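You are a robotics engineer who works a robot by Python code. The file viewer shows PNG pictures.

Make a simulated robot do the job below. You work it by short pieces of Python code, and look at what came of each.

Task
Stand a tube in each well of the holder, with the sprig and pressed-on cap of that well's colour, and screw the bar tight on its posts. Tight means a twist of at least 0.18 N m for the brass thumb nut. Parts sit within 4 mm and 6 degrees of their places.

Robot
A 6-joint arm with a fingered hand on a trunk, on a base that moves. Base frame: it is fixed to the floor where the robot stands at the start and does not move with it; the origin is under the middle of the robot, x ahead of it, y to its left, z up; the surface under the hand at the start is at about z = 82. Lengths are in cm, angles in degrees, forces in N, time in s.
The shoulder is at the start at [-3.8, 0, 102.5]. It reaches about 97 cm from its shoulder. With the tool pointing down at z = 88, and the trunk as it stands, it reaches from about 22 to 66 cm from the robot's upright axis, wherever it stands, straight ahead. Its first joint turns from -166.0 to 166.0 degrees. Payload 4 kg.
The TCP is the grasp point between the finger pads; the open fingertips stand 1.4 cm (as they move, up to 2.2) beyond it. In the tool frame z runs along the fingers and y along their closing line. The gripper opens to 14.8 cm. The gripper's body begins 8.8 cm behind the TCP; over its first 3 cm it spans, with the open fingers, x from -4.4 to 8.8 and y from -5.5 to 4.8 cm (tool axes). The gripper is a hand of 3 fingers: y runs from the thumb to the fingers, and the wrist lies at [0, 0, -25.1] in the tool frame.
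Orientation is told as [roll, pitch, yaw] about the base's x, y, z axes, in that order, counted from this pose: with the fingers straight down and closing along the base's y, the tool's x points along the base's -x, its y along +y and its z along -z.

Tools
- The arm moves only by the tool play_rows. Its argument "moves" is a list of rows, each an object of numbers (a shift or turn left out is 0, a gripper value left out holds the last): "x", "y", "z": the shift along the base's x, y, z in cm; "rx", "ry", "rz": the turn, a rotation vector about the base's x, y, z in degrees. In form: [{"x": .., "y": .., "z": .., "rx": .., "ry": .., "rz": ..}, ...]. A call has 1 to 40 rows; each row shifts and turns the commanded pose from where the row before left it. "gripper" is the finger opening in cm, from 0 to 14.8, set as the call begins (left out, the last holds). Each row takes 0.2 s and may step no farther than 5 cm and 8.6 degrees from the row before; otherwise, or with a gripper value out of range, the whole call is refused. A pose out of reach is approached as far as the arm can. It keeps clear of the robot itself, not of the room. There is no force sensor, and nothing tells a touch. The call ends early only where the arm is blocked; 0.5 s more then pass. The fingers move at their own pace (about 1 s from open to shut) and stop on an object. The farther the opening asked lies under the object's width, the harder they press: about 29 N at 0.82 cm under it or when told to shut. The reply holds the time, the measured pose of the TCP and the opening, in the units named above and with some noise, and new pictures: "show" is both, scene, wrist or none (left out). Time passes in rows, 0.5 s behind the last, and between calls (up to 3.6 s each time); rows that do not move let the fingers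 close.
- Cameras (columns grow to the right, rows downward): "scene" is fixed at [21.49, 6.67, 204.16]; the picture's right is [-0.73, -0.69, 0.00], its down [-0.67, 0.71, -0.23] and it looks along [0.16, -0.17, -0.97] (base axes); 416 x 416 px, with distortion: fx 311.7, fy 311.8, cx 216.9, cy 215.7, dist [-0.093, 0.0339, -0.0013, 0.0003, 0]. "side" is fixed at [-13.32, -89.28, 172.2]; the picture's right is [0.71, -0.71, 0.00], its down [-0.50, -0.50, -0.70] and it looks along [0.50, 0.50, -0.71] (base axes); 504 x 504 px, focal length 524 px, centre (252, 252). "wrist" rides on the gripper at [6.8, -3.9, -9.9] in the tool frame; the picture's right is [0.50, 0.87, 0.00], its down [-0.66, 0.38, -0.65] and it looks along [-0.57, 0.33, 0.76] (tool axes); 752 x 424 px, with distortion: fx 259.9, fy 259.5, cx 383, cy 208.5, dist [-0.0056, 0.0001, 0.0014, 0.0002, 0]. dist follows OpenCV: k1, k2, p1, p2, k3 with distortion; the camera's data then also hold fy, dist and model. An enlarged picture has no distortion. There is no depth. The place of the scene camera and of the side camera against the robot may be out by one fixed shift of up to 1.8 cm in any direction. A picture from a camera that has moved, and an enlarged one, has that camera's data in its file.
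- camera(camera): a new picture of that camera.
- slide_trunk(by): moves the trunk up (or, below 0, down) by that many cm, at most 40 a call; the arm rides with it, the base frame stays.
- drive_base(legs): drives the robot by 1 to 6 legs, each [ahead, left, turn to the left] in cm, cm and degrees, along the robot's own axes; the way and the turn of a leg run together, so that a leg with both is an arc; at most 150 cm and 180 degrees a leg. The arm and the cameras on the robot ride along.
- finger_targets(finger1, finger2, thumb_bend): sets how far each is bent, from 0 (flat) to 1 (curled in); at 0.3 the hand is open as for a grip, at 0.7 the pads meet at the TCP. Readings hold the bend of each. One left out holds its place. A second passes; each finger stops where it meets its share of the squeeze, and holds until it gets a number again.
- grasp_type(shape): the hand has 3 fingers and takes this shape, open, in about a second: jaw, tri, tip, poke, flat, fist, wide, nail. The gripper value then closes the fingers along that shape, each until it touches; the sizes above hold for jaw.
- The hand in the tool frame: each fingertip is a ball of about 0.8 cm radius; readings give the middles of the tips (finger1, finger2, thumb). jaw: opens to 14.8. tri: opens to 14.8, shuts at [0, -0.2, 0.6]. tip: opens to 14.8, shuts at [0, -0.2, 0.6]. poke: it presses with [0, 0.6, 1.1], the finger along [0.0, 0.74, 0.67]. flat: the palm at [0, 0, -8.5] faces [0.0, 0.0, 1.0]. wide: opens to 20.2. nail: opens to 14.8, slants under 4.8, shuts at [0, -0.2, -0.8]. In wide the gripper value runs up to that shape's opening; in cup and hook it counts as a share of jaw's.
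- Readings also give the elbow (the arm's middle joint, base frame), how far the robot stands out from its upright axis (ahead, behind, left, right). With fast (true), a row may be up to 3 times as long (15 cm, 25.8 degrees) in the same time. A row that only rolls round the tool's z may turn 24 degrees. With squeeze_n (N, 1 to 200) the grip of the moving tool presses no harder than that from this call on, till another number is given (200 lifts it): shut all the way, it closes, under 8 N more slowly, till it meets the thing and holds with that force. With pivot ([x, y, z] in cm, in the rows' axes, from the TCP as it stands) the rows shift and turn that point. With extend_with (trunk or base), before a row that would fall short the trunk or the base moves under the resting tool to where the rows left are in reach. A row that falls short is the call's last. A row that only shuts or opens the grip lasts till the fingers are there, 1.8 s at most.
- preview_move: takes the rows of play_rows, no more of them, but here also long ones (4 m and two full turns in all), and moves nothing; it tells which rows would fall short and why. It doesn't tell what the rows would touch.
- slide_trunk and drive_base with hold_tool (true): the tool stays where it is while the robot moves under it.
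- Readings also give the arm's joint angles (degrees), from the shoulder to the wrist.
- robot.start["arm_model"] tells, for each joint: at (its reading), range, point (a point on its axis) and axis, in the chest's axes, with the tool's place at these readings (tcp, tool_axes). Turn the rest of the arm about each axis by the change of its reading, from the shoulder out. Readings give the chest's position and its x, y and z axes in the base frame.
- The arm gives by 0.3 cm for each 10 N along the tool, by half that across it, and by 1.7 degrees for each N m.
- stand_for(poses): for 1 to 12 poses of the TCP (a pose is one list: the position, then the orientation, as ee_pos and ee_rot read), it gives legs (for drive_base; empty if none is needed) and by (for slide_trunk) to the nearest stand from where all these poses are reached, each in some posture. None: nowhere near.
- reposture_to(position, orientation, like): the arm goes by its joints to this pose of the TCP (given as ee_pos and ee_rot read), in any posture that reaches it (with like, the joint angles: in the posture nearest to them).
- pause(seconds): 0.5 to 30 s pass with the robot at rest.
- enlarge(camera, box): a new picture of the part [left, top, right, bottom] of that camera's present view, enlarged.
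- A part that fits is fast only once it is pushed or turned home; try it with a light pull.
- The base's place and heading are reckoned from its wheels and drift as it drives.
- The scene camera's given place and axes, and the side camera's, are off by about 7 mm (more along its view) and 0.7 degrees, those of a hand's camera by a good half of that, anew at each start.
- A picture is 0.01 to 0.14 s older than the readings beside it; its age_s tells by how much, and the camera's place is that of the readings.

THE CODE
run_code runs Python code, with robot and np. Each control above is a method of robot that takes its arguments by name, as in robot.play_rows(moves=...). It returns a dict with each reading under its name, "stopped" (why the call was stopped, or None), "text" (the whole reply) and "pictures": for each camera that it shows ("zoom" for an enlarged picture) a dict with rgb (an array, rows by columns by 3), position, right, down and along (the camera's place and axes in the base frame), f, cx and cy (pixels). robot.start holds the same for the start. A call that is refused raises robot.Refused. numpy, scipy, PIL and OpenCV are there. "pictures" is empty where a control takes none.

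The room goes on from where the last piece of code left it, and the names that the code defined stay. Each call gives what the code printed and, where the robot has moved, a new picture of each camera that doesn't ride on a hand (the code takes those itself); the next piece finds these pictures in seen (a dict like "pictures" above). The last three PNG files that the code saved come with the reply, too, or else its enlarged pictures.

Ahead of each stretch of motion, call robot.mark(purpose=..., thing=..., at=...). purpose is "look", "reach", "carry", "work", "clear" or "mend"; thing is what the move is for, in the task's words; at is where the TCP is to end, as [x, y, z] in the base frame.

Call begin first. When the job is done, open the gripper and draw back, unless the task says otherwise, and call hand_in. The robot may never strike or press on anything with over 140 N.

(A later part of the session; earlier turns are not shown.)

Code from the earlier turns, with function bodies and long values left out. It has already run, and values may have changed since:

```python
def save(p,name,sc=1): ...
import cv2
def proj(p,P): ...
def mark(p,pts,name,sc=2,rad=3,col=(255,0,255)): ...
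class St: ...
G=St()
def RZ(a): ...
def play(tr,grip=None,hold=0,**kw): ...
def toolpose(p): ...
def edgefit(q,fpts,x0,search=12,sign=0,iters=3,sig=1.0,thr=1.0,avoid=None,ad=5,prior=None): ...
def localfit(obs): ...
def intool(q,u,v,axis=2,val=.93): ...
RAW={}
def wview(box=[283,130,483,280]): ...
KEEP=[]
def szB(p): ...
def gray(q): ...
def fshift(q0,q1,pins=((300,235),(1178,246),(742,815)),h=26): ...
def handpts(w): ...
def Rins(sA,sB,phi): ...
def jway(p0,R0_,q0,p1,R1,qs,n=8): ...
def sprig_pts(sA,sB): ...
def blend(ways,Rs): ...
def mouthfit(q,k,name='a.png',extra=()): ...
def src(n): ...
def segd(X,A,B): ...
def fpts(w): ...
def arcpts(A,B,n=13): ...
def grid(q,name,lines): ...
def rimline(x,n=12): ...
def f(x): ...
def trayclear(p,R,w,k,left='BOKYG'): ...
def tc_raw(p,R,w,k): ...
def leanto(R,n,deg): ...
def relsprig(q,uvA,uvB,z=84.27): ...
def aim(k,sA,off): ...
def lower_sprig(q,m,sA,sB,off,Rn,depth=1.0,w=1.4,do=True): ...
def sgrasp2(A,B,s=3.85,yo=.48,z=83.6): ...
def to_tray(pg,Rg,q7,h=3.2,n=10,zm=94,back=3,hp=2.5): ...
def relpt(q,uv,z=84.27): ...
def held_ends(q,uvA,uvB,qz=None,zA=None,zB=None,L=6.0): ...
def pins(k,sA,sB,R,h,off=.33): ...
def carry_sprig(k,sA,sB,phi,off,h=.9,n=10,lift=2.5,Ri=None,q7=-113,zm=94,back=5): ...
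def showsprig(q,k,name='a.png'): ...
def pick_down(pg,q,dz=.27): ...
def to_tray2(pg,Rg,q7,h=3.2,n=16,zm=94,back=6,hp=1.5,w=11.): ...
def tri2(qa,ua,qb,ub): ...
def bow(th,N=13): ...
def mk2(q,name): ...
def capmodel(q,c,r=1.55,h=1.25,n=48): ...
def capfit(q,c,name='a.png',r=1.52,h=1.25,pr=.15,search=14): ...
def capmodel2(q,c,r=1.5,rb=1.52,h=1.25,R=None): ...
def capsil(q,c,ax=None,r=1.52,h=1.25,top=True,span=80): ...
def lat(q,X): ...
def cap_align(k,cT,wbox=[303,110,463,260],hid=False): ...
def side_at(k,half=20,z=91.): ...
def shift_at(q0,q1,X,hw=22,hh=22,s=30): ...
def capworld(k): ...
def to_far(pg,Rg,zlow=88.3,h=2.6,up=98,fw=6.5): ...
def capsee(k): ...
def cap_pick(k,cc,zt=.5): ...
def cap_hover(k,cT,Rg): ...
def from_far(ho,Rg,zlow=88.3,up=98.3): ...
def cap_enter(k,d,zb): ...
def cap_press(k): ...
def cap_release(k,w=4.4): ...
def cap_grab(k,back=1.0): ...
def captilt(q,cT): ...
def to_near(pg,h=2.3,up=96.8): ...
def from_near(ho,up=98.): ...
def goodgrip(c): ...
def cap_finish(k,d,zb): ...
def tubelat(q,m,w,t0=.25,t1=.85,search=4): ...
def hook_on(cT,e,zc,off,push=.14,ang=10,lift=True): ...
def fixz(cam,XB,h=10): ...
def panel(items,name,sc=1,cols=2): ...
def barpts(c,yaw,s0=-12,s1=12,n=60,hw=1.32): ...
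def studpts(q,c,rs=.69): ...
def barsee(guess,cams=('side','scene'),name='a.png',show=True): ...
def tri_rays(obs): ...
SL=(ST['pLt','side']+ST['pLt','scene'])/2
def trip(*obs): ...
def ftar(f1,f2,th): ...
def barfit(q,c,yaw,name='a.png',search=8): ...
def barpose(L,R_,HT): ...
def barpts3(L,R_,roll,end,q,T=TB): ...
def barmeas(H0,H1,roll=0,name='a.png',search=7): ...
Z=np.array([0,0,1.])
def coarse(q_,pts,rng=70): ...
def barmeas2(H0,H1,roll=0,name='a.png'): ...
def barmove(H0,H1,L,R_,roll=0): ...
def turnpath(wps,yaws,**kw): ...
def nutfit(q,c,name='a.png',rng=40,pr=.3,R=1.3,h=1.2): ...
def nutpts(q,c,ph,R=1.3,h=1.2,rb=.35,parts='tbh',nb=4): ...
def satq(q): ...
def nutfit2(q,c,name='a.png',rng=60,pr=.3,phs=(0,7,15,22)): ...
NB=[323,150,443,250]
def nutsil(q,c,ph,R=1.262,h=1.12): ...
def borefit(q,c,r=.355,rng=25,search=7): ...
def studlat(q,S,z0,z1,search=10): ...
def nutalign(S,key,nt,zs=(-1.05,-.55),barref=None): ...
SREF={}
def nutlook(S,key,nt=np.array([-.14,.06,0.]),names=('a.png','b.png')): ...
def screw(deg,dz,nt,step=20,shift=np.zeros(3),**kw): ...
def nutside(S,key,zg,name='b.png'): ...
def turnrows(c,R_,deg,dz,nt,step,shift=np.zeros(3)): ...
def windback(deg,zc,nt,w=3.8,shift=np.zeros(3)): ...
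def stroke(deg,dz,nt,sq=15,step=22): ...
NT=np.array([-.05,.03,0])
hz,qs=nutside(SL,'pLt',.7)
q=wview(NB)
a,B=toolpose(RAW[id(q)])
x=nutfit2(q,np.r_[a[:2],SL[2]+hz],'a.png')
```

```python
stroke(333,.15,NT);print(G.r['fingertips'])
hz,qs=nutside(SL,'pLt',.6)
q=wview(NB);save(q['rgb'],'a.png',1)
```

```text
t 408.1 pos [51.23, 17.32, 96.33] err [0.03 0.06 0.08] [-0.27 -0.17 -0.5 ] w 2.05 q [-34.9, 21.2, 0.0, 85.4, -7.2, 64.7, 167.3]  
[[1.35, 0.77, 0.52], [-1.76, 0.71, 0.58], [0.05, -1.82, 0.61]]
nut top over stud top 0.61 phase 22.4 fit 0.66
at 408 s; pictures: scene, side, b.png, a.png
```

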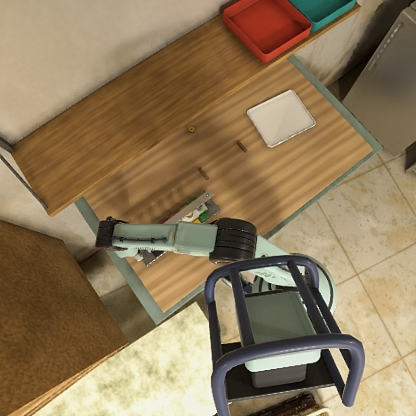

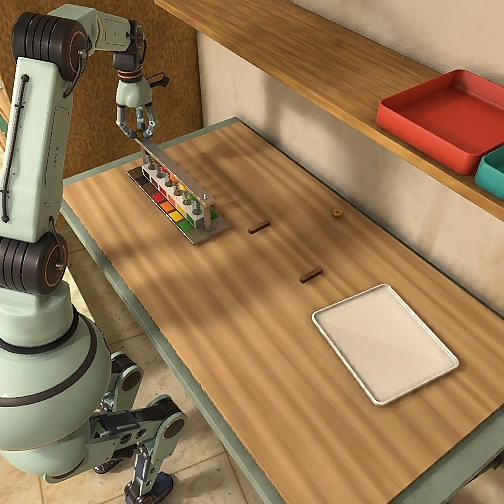

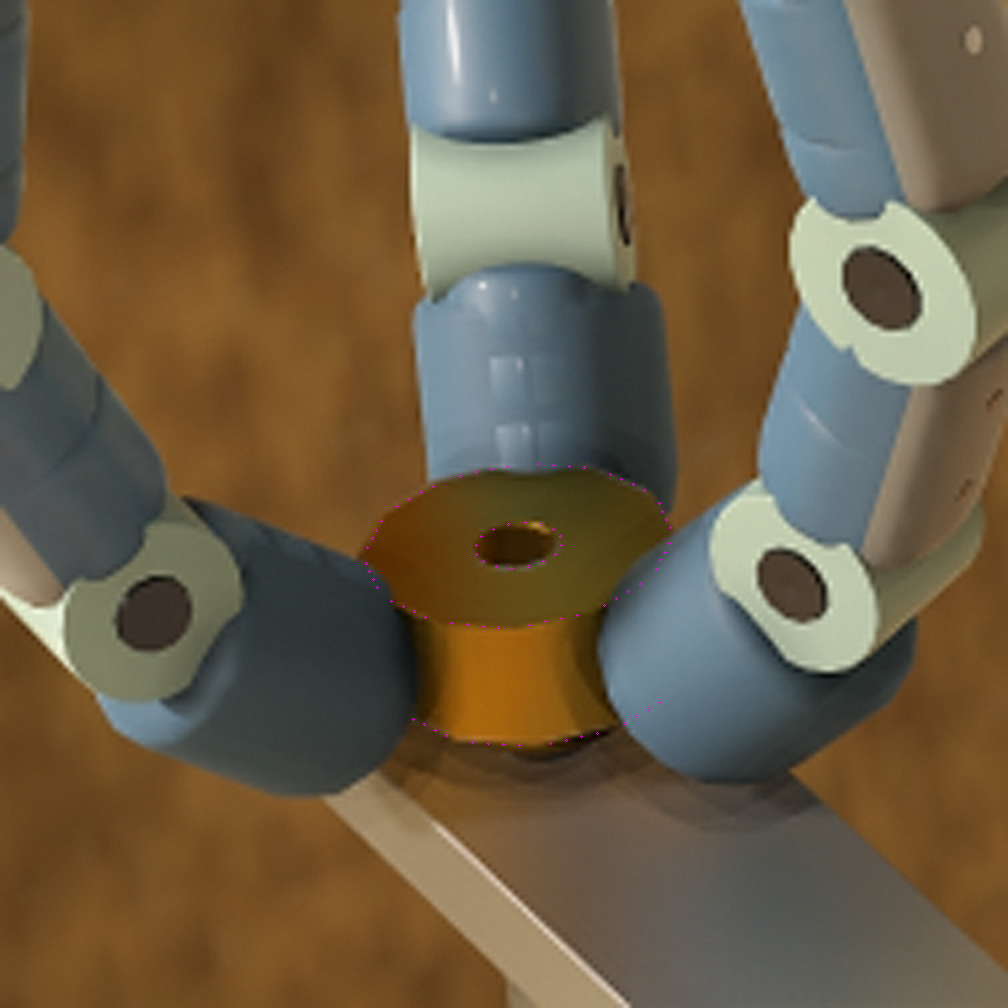

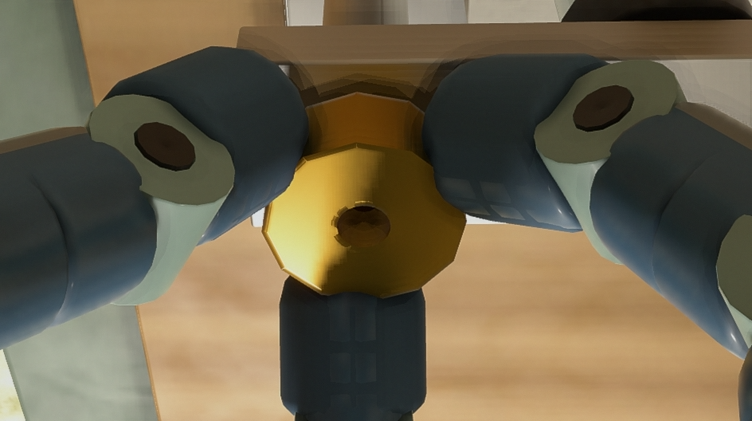

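```python
windback(333,96.31,NT)
hz0,qs=nutside(SL,'pLt',.6)
q=wview(NB);a,B=toolpose(RAW[id(q)]);x=nutfit2(q,np.r_[a[:2],SL[2]+hz0],None);t=B.T@(x[:3]-a);print('in tool',t,a-G.p)
if abs(t[2])<.35 and np.hypot(*t[:2])<.35:
    stroke(333,.13,NT);print(G.r['fingertips'])
    hz,qs=nutside(SL,'pLt',.5)
    q=wview(NB);save(q['rgb'],'a.png',1)
```

```text
t 412.6 pos [51.23, 17.3, 96.36] err [0.04 0.07 0.05] [-0.16  0.37 -0.5 ] w 3.91 q [-34.7, 21.4, 0.0, 85.2, -6.8, 65.0, -166.1]  
nut top over stud top 0.62 phase 23.1 fit 0.70
nut [50.93 17.4  96.24 -6.11] 0.19 0.76
in tool [-0.15  0.02  0.14] [-0.17  0.05  0.07]
t 417.7 pos [51.2, 17.33, 96.14] err [ 0.    0.07 -0.04] [ 0.05  0.22 -0.7 ] w 2.09 q [-34.7, 21.5, 0.0, 85.3, -6.7, 64.6, 167.0]  
[[1.47, 0.9, 0.54], [-1.68, 0.83, 0.63], [0.01, -1.67, 0.54]]
nut top over stud top 0.53 phase 18.8 fit 0.62
at 418 s; pictures: scene, side, b.png, a.png
```

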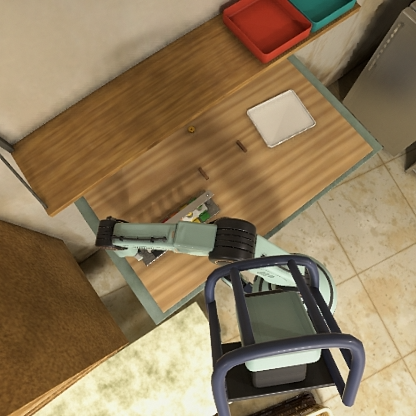

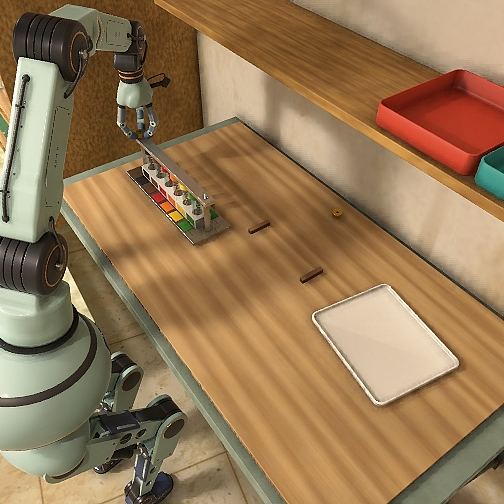

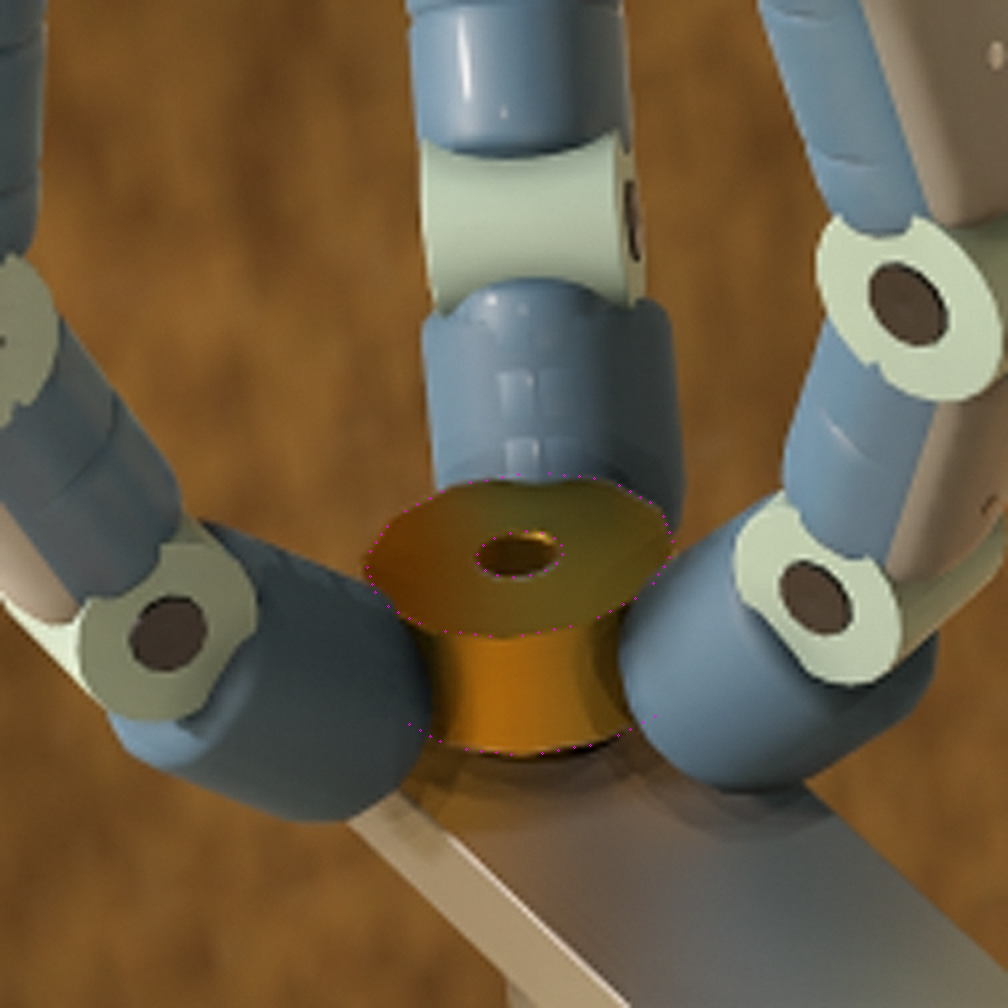

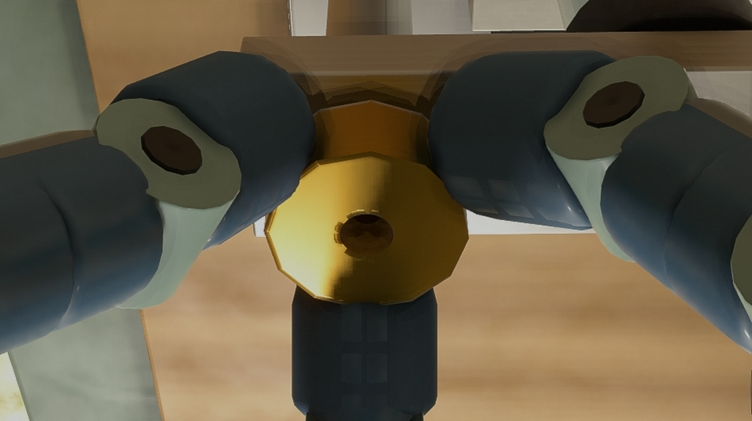

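```python
def cycle(S,key,zc,deg=333,dz=.09,sq=15,back=333,zg=.5,shift=np.zeros(3)):
    windback(back,zc,NT,shift=shift)
    hz0,qs=nutside(S,key,zg)
    q=wview(NB);a,B=toolpose(RAW[id(q)]);x=nutfit2(q,np.r_[a[:2],S[2]+hz0],None);t=B.T@(x[:3]-a);print('in tool',t,a-G.p)
    assert abs(t[2])<.36 and np.hypot(*t[:2])<.38
    stroke(deg,dz,NT,sq);print(G.r['fingertips'])
    hz,qs=nutside(S,key,hz0-.05)
    q=wview(NB);save(q['rgb'],'a.png',1);return hz
hz=cycle(SL,'pLt',96.25)
```

```text
t 422.2 pos [51.22, 17.34, 96.12] err [ 0.03  0.11 -0.13] [-0.05 -0.13 -0.4 ] w 3.91 q [-34.7, 21.5, 0.0, 85.3, -6.9, 64.5, -166.1]  
nut top over stud top 0.53 phase 17.2 fit 0.72
nut [50.95 17.43 96.08 17.32] 0.28 0.76
in tool [-0.14  0.15  0.03] [-0.05  0.13 -0.14]
t 427.1 pos [51.32, 17.34, 95.93] err [ 0.12  0.08 -0.23] [-0.27 -0.17 -1.  ] w 2.12 q [-34.8, 21.5, 0.0, 85.6, -7.1, 64.2, 167.6]  
[[1.39, 0.75, 0.5], [-1.72, 0.95, 0.45], [-0.03, -1.72, 0.51]]
nut top over stud top 0.43 phase 22.0 fit 0.64
at 427 s; pictures: scene, side, b.png, a.png
```

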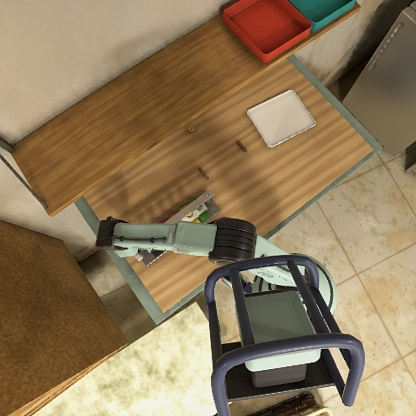

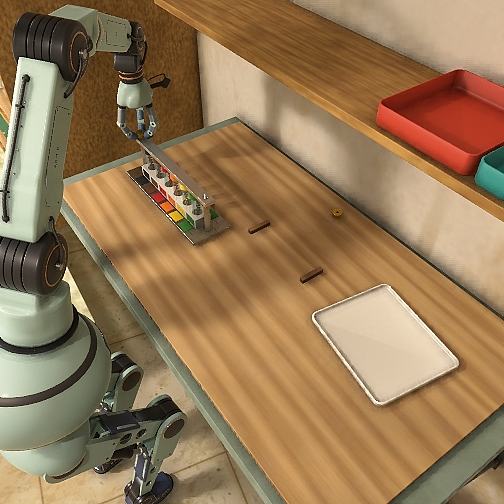

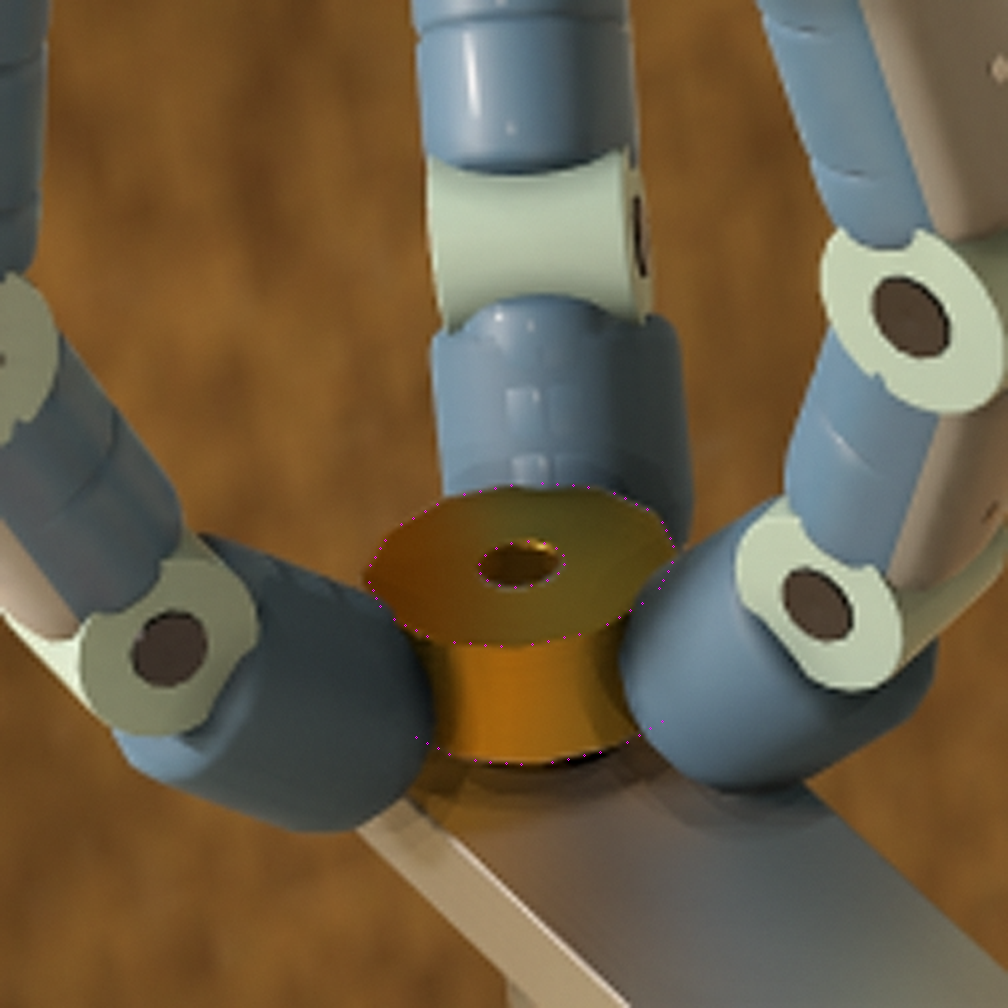

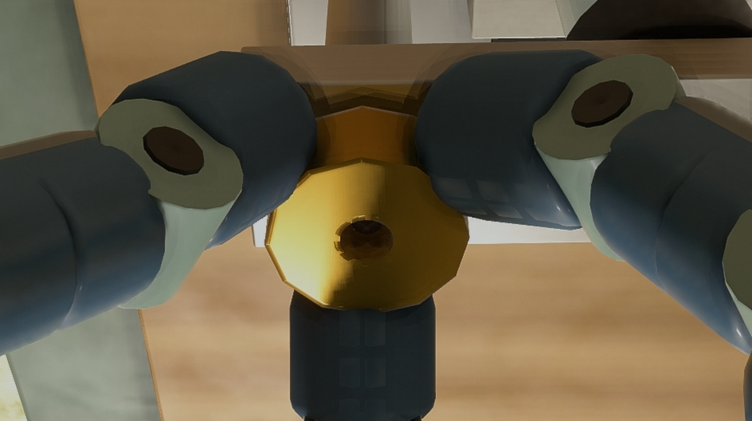

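```python
def windback(deg,zc,nt,w=3.8,shift=np.zeros(3)):
    c=G.p+G.R@np.r_[nt[:2],0];tr=turnrows(c,G.R,-deg,0,nt,24.5,shift);z0=G.p[2]
    tr=[(np.r_[p[:2],z0+(zc-z0)*min(1,(i+1)/2)],R) for i,(p,R) in enumerate(tr)]
    play([(G.p,G.R)]+tr,grip=w,fast=True)
def twist():
    f=np.array(G.r['fingertips']);c=f[:,:2].mean(0);an=np.degrees(np.arctan2(f[:,1]-c[1],f[:,0]-c[0]))-[30,150,-90];print('finger twist',an.round(1),round(an.mean(),1),'tips z',f[:,2])
hz=cycle(SL,'pLt',96.30,deg=120,dz=.02,sq=24,zg=.43,shift=np.array([-.1,-.03,0]));twist()
```

```text
t 431.6 pos [51.01, 17.43, 95.94] err [-0.08  0.23 -0.36] [-0.08  0.18 -0.6 ] w 3.87 q [-34.8, 21.3, 0.0, 85.6, -6.8, 64.5, -165.9]  
nut top over stud top 0.44 phase 21.7 fit 0.70
nut [51.01 17.34 96.03 22.23] 0.37 0.75
in tool [-0.02 -0.01  0.05] [-0.08  0.11 -0.22]
t 434.6 pos [50.99, 17.38, 95.92] err [ 0.    0.17 -0.36] [ 0.39 -0.14 -0.8 ] w 2.23 q [-34.8, 21.0, 0.0, 86.3, -6.7, 63.6, -45.7]  
[[1.47, 0.96, 0.53], [-1.62, 0.88, 0.58], [-0.03, -1.65, 0.59]]
nut top over stud top 0.41 phase 26.0 fit 0.42
finger twist [0.4 2.4 1. ] 1.2 tips z [0.53 0.58 0.59]
at 435 s; pictures: scene, side, b.png, a.png
```

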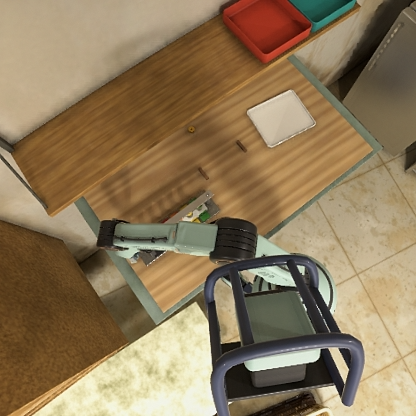

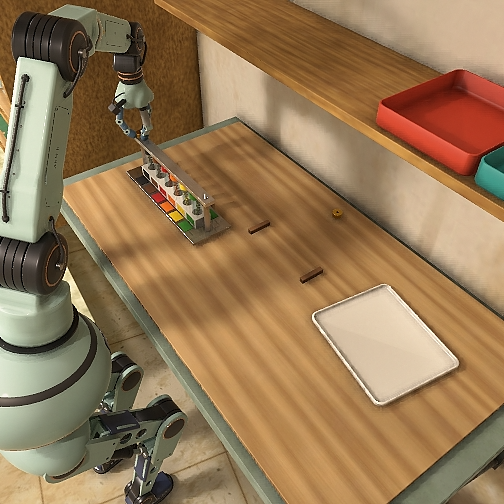

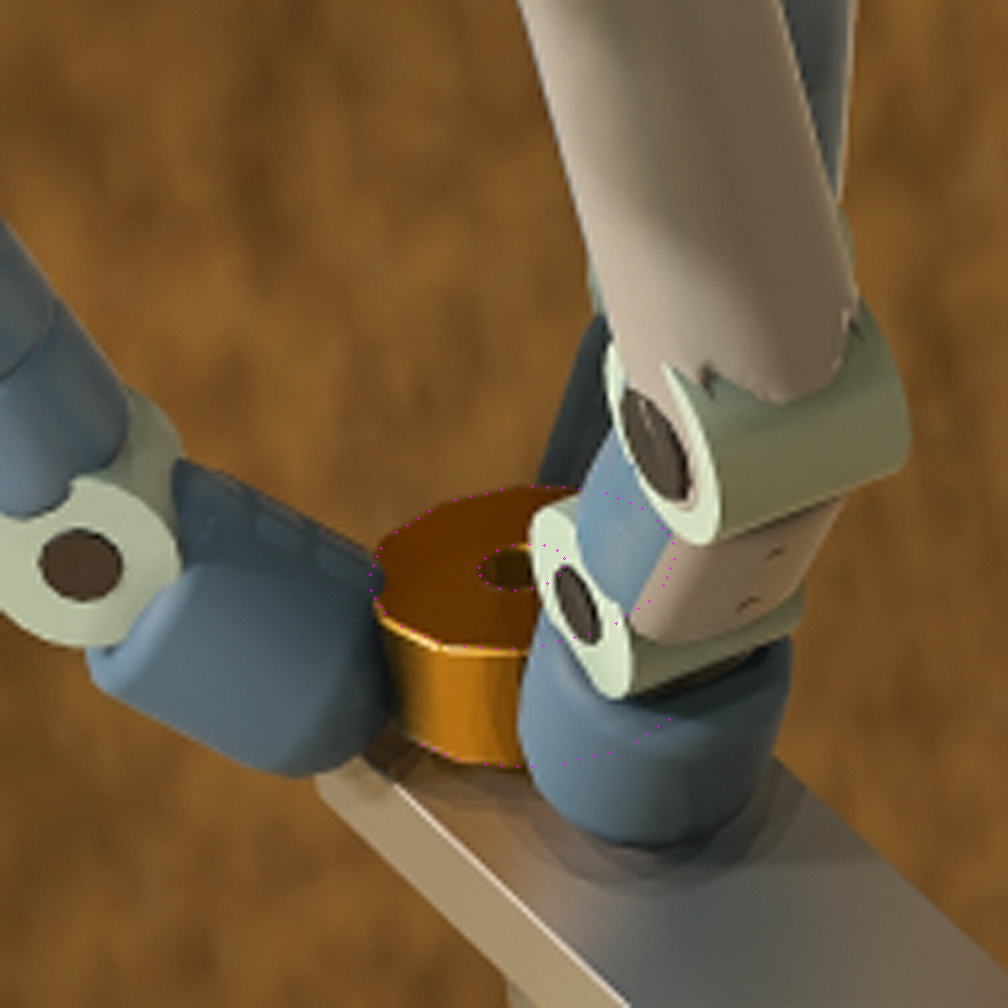

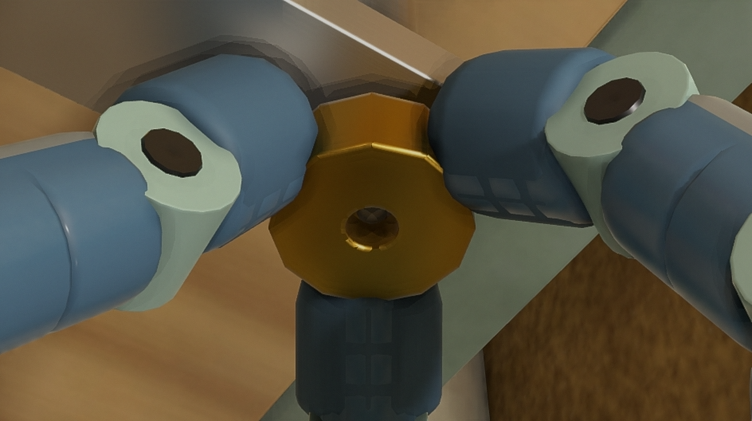

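```python
screw(120,0,NT);print(G.r['fingertips']);twist()
hz,qs=nutside(SL,'pLt',.38)
q=wview(NB);save(q['rgb'],'a.png',1)
```

```text
t 437.1 pos [50.94, 17.4, 95.95] err [-0.1   0.11 -0.33] [-0.28 -0.04 -0.4 ] w 2.17 q [-34.9, 21.2, 0.0, 85.9, -7.0, 64.2, 74.1]  
[[1.44, 0.86, 0.48], [-1.51, 0.72, 0.47], [-0.05, -1.74, 0.46]]
finger twist [ 1.7  2.3 -0.3] 1.2 tips z [0.48 0.47 0.46]
nut top over stud top 0.38 phase 4.8 fit 0.48
at 437 s; pictures: scene, side, b.png, a.png
```

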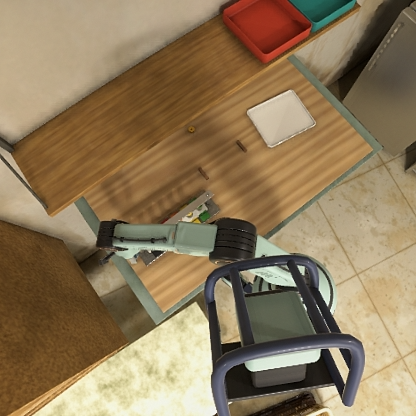

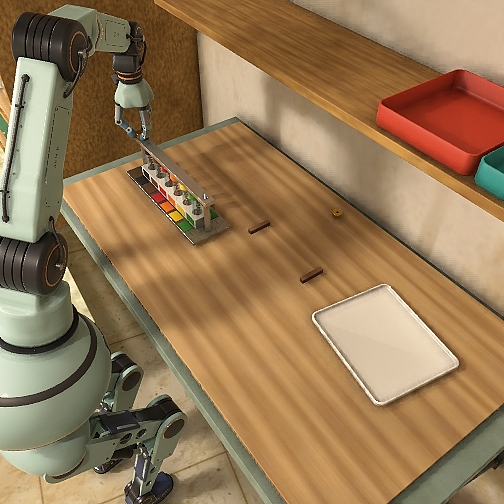

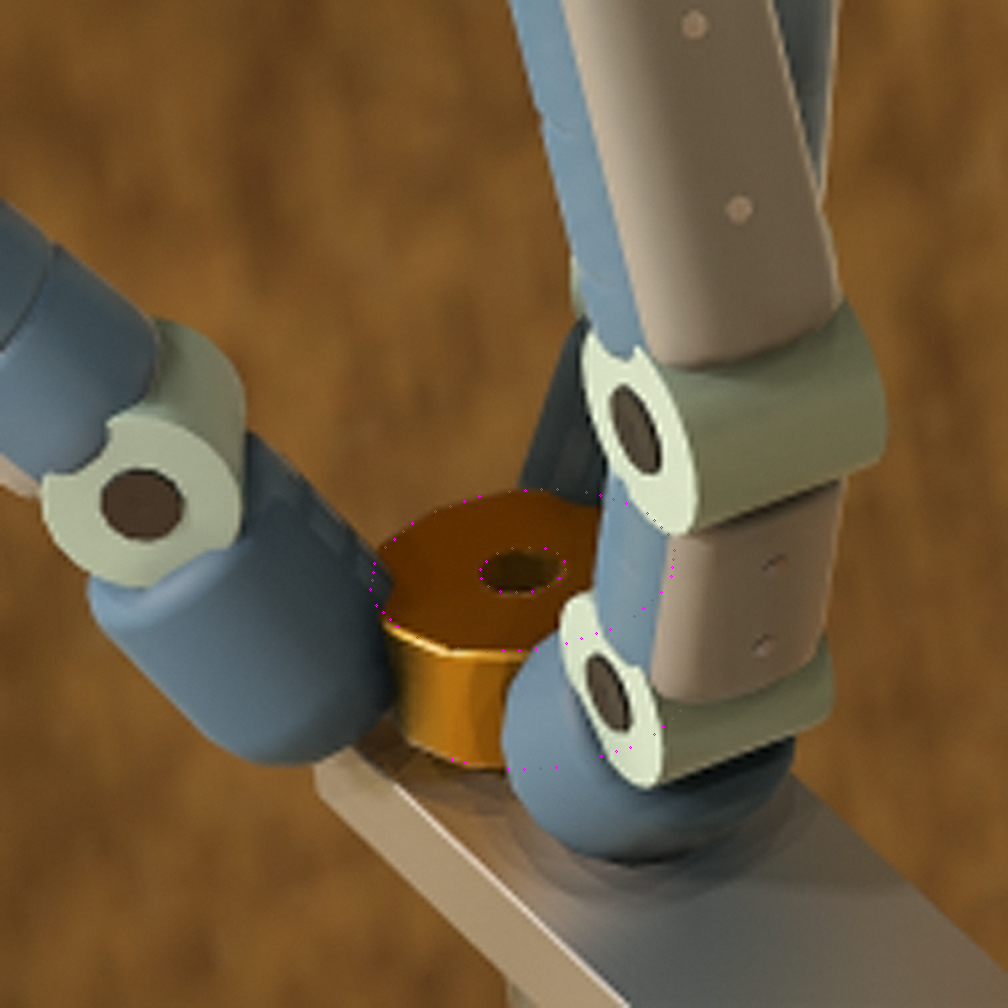

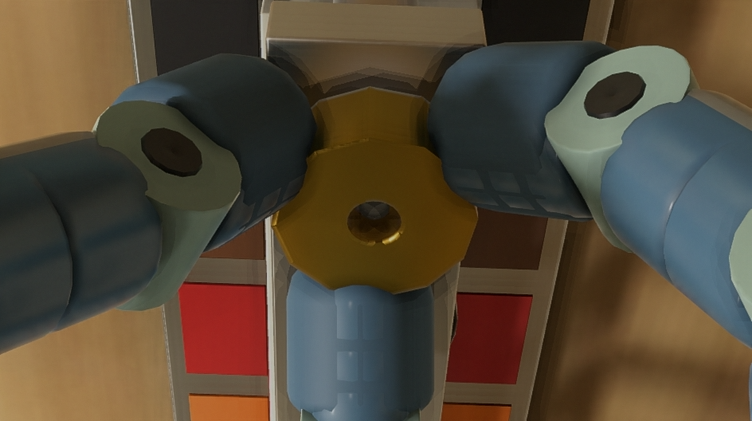

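```python
screw(45,0,NT,step=12);print(G.r['fingertips']);twist()
hz,qs=nutside(SL,'pLt',.38)
q=wview(NB);save(q['rgb'],'a.png',1)
```

```text
t 438.6 pos [50.85, 17.52, 96.04] err [-0.23  0.25 -0.24] [-0.2  -0.03 -0.5 ] w 2.14 q [-35.0, 21.2, 0.0, 86.1, -7.0, 64.1, 119.4]  
[[1.58, 0.74, 0.45], [-1.37, 0.79, 0.52], [-0.05, -1.74, 0.46]]
finger twist [-2.1 -1.1 -3.5] -2.2 tips z [0.45 0.52 0.46]
nut top over stud top 0.36 phase 11.4 fit 0.42
at 439 s; pictures: scene, side, b.png, a.png
```

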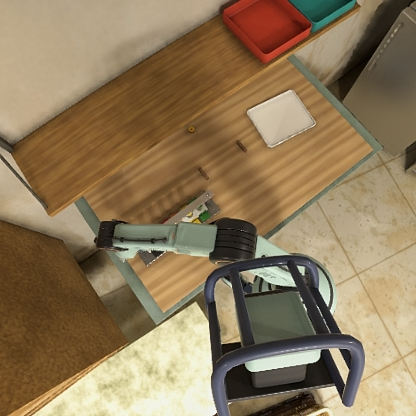

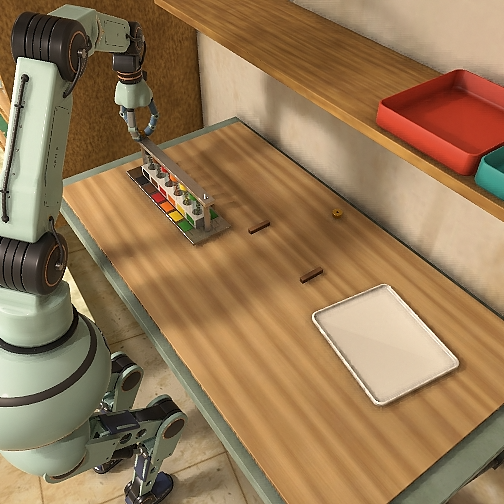

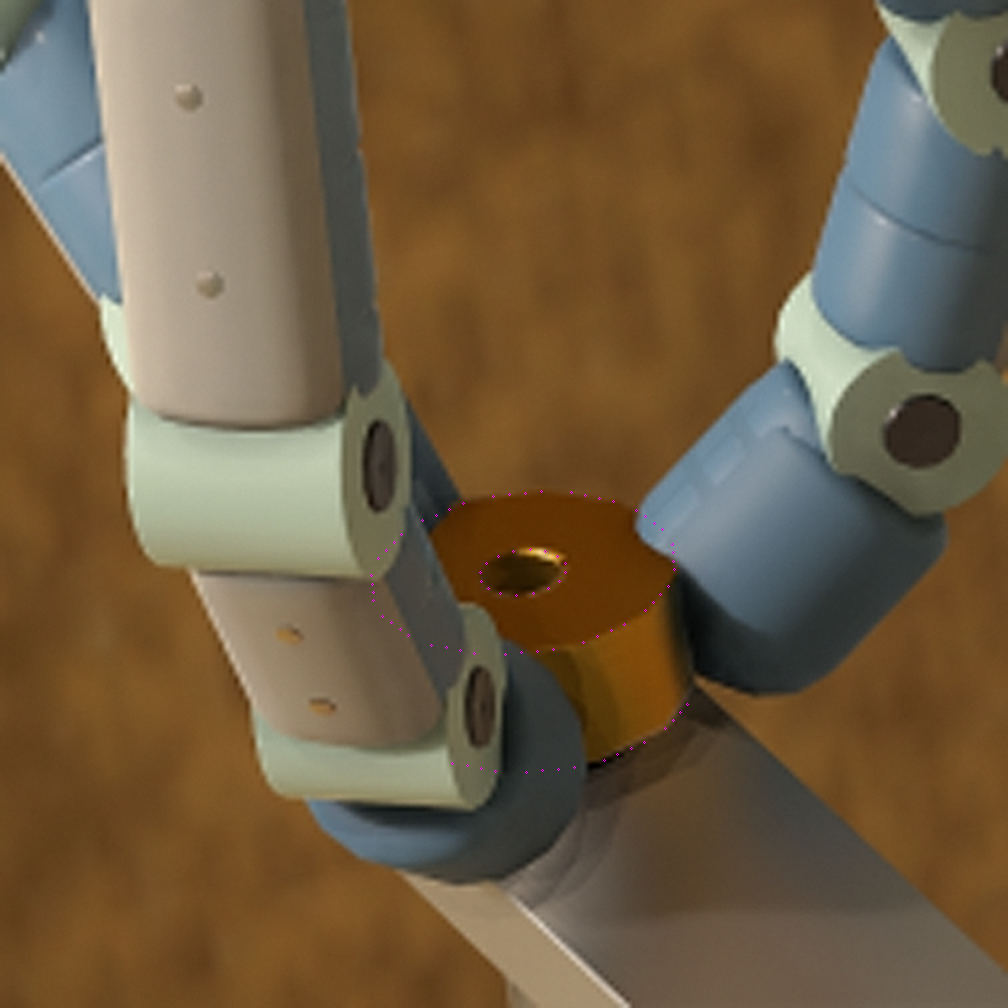

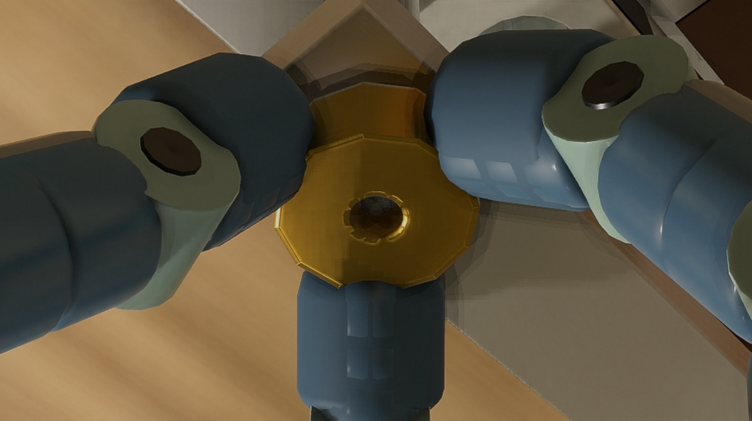

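```python
def unwrap(q,S,hz,r0=.25,r1=1.45):
    a,B=toolpose(RAW[id(q)]);c,r,f=borefit(q,np.r_[(a+B@NT)[:2],a[2]-.1],rng=30,search=7)
    best=None
    for ph in(0,7,15,22):
        x,e,fr,E=edgefit(q,lambda x:nutpts(q,x[:3],x[3],1.27,1.14),np.r_[c,ph+.1],search=6,thr=.5,prior=np.array([2,2,.1,100]))
        if best is None or fr>best[2]: best=(x,e,fr)
    x,e,fr=best;c=x[:3]
    an=np.radians(np.arange(0,360,.3));rr=np.linspace(r1,r0,200)
    P=c+rr[:,None,None]*np.stack([np.cos(an),np.sin(an),0*an],-1)[None];uv=proj(q,P.reshape(-1,3)).reshape(200,-1,2).astype(np.float32)-.5
    im=cv2.remap(q['rgb'],uv[...,0],uv[...,1],cv2.INTER_CUBIC);yaw=np.degrees(np.arctan2(B[1,1],B[0,1]))-90
    print('hand yaw %.1f nut phase %.1f (in hand %.1f) fit %.2f'%(yaw%360,x[3]%30,(x[3]-yaw)%30,fr),'in tool',B.T@(c-a));return im
ims=[unwrap(k,SL,.4) for k in KEEP[-5:]]
save(np.vstack([np.clip(i.astype(float)*1.6,0,255).astype(np.uint8) for i in ims]),'a.png',1)
```

```text
hand yaw 140.1 nut phase 22.1 (in hand 2.1) fit 0.47 in tool [-0.13  0.04 -0.14]
hand yaw 113.4 nut phase 22.6 (in hand 29.2) fit 0.64 in tool [ 0.   -0.05  0.03]
hand yaw 353.2 nut phase 23.5 (in hand 0.3) fit 0.69 in tool [ 0.06  0.01 -0.11]
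hand yaw 233.7 nut phase 26.4 (in hand 2.7) fit 0.55 in tool [ 0.13  0.01 -0.07]
hand yaw 188.4 nut phase 16.8 (in hand 8.4) fit 0.49 in tool [ 0.2  -0.01 -0.06]
at 439 s; pictures: a.png
```

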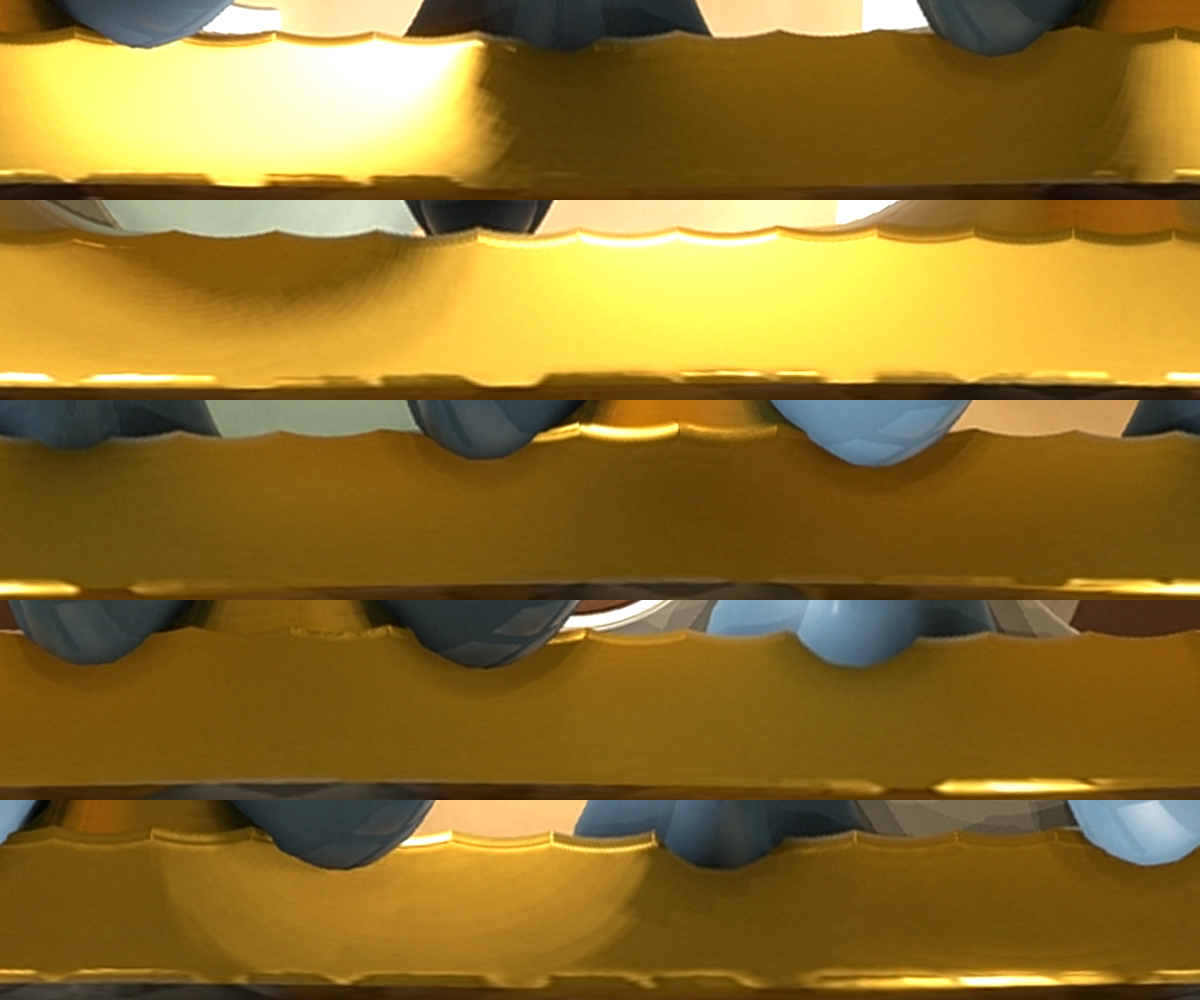

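```python
screw(47,0,NT,step=10);print(G.r['fingertips']);twist()
hz,qs=nutside(SL,'pLt',.36)
q=wview(NB);save(q['rgb'],'c.png',1)
ims=[ims[1],ims[4],unwrap(q,SL,.4)]
save(np.vstack([np.clip(i.astype(float)*1.6,0,255).astype(np.uint8) for i in ims]),'a.png',1)
```

```text
t 440.5 pos [50.96, 17.48, 96.07] err [-0.14  0.25 -0.21] [-0.17  0.26 -0.3 ] w 2.09 q [-35.0, 21.5, 0.0, 85.5, -6.9, 64.6, 166.1]  
[[1.68, 0.64, 0.5], [-1.31, 0.9, 0.48], [-0.05, -1.74, 0.46]]
finger twist [-5.8 -4.3 -5.3] -5.2 tips z [0.5  0.48 0.46]
nut top over stud top 0.35 phase 3.3 fit 0.53
hand yaw 141.7 nut phase 5.7 (in hand 14.0) fit 0.47 in tool [ 0.25  0.03 -0.05]
at 440 s; pictures: scene, side, b.png, c.png, a.png
```

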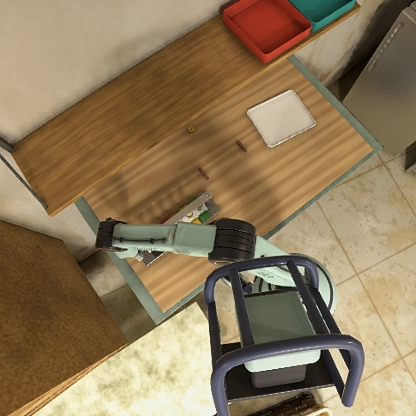

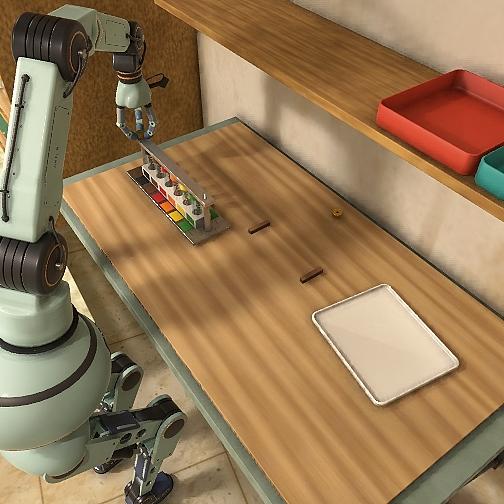

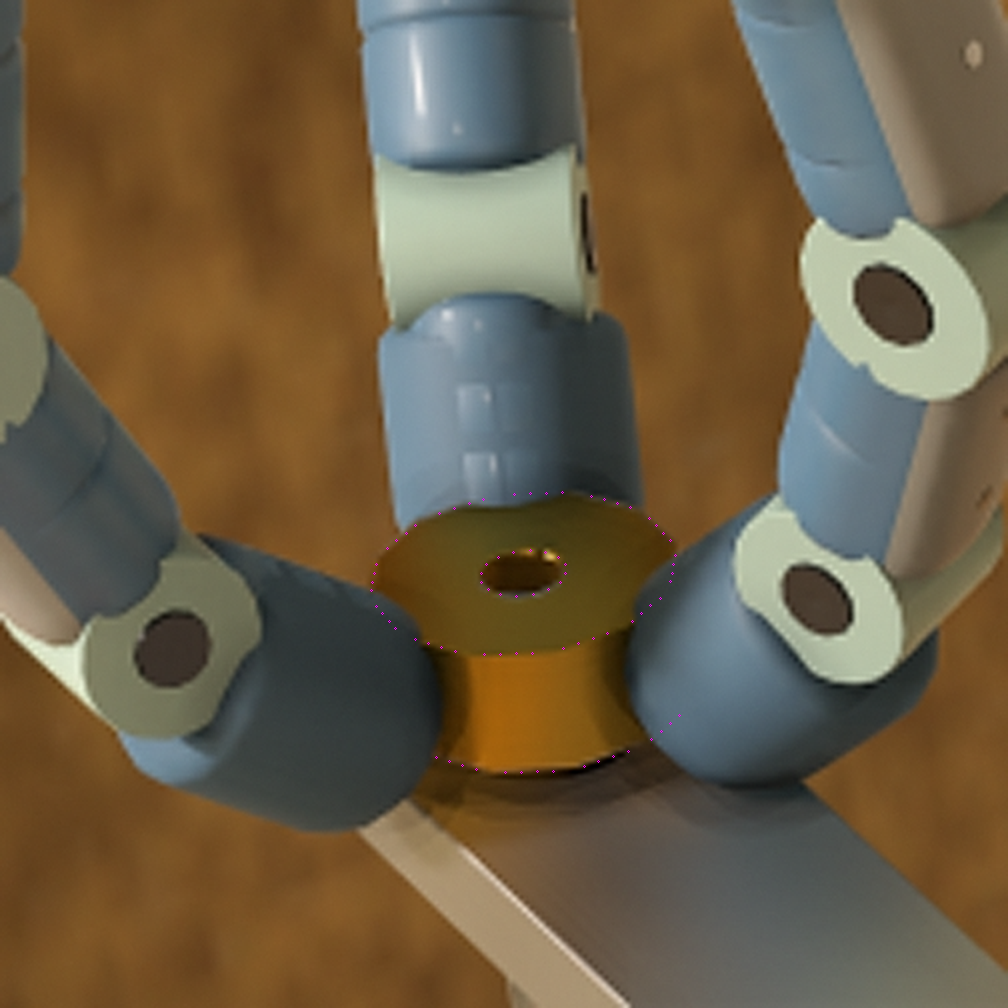

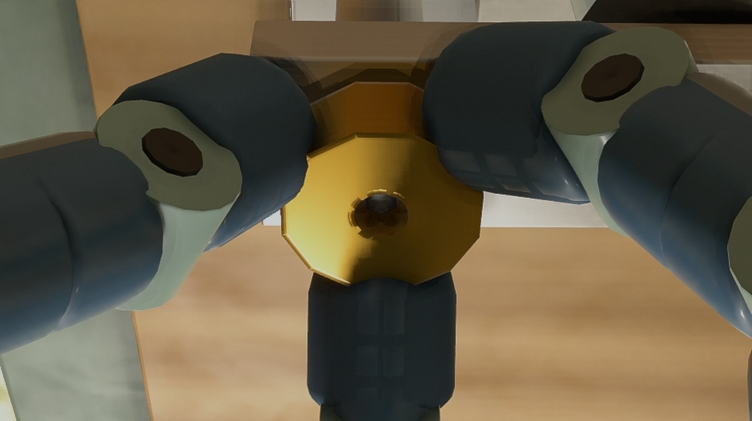

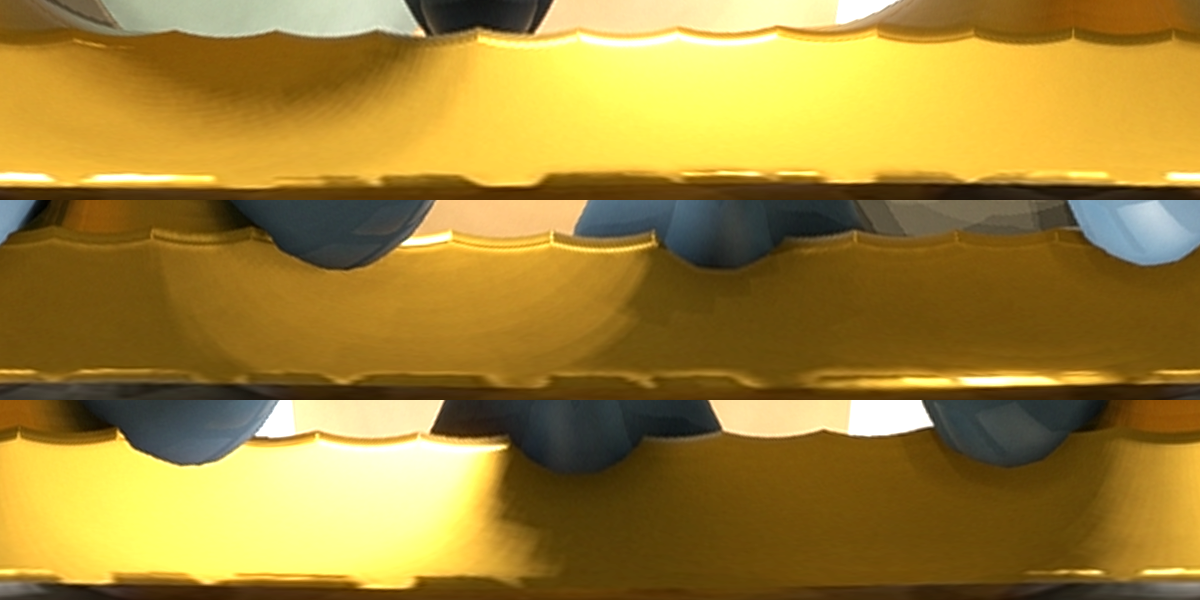

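```python
windback(152,96.32,NT)
q=wview(NB);i0=unwrap(q,SL,.35)
stroke(95,0,NT,sq=24,step=14);print(G.r['fingertips']);twist()
hz,qs=nutside(SL,'pLt',.34)
q=wview(NB);save(q['rgb'],'c.png',1)
ims=[ims[0],ims[2],i0,unwrap(q,SL,.4)]
save(np.vstack([np.clip(i.astype(float)*1.6,0,255).astype(np.uint8) for i in ims]),'a.png',1)
```

```text
t 444.2 pos [50.95, 17.31, 96.26] err [-0.04  0.04 -0.06] [ 0.03 -0.31 -0.4 ] w 3.95 q [-34.9, 20.8, 0.0, 86.3, -7.0, 63.9, 14.2]  
hand yaw 293.5 nut phase 5.7 (in hand 12.2) fit 0.75 in tool [0.08 0.11 0.16]
t 447.7 pos [51.16, 17.75, 95.88] err [ 0.08  0.47 -0.44] [-0.12 -0.25 -0.2 ] w 2.0 q [-35.0, 21.4, 0.0, 85.6, -7.1, 64.0, 109.1]  
[[1.32, -0.36, 0.21], [-0.84, 1.72, 0.25], [0.04, -1.43, 0.41]]
finger twist [-46.4 -29.8  -5.4] -27.2 tips z [0.21 0.25 0.41]
nut top over stud top 0.33 phase 2.1 fit 0.31
hand yaw 198.9 nut phase 11.7 (in hand 22.9) fit 0.55 in tool [-0.31  0.3   0.18]
at 448 s; pictures: scene, side, b.png, c.png, a.png
```

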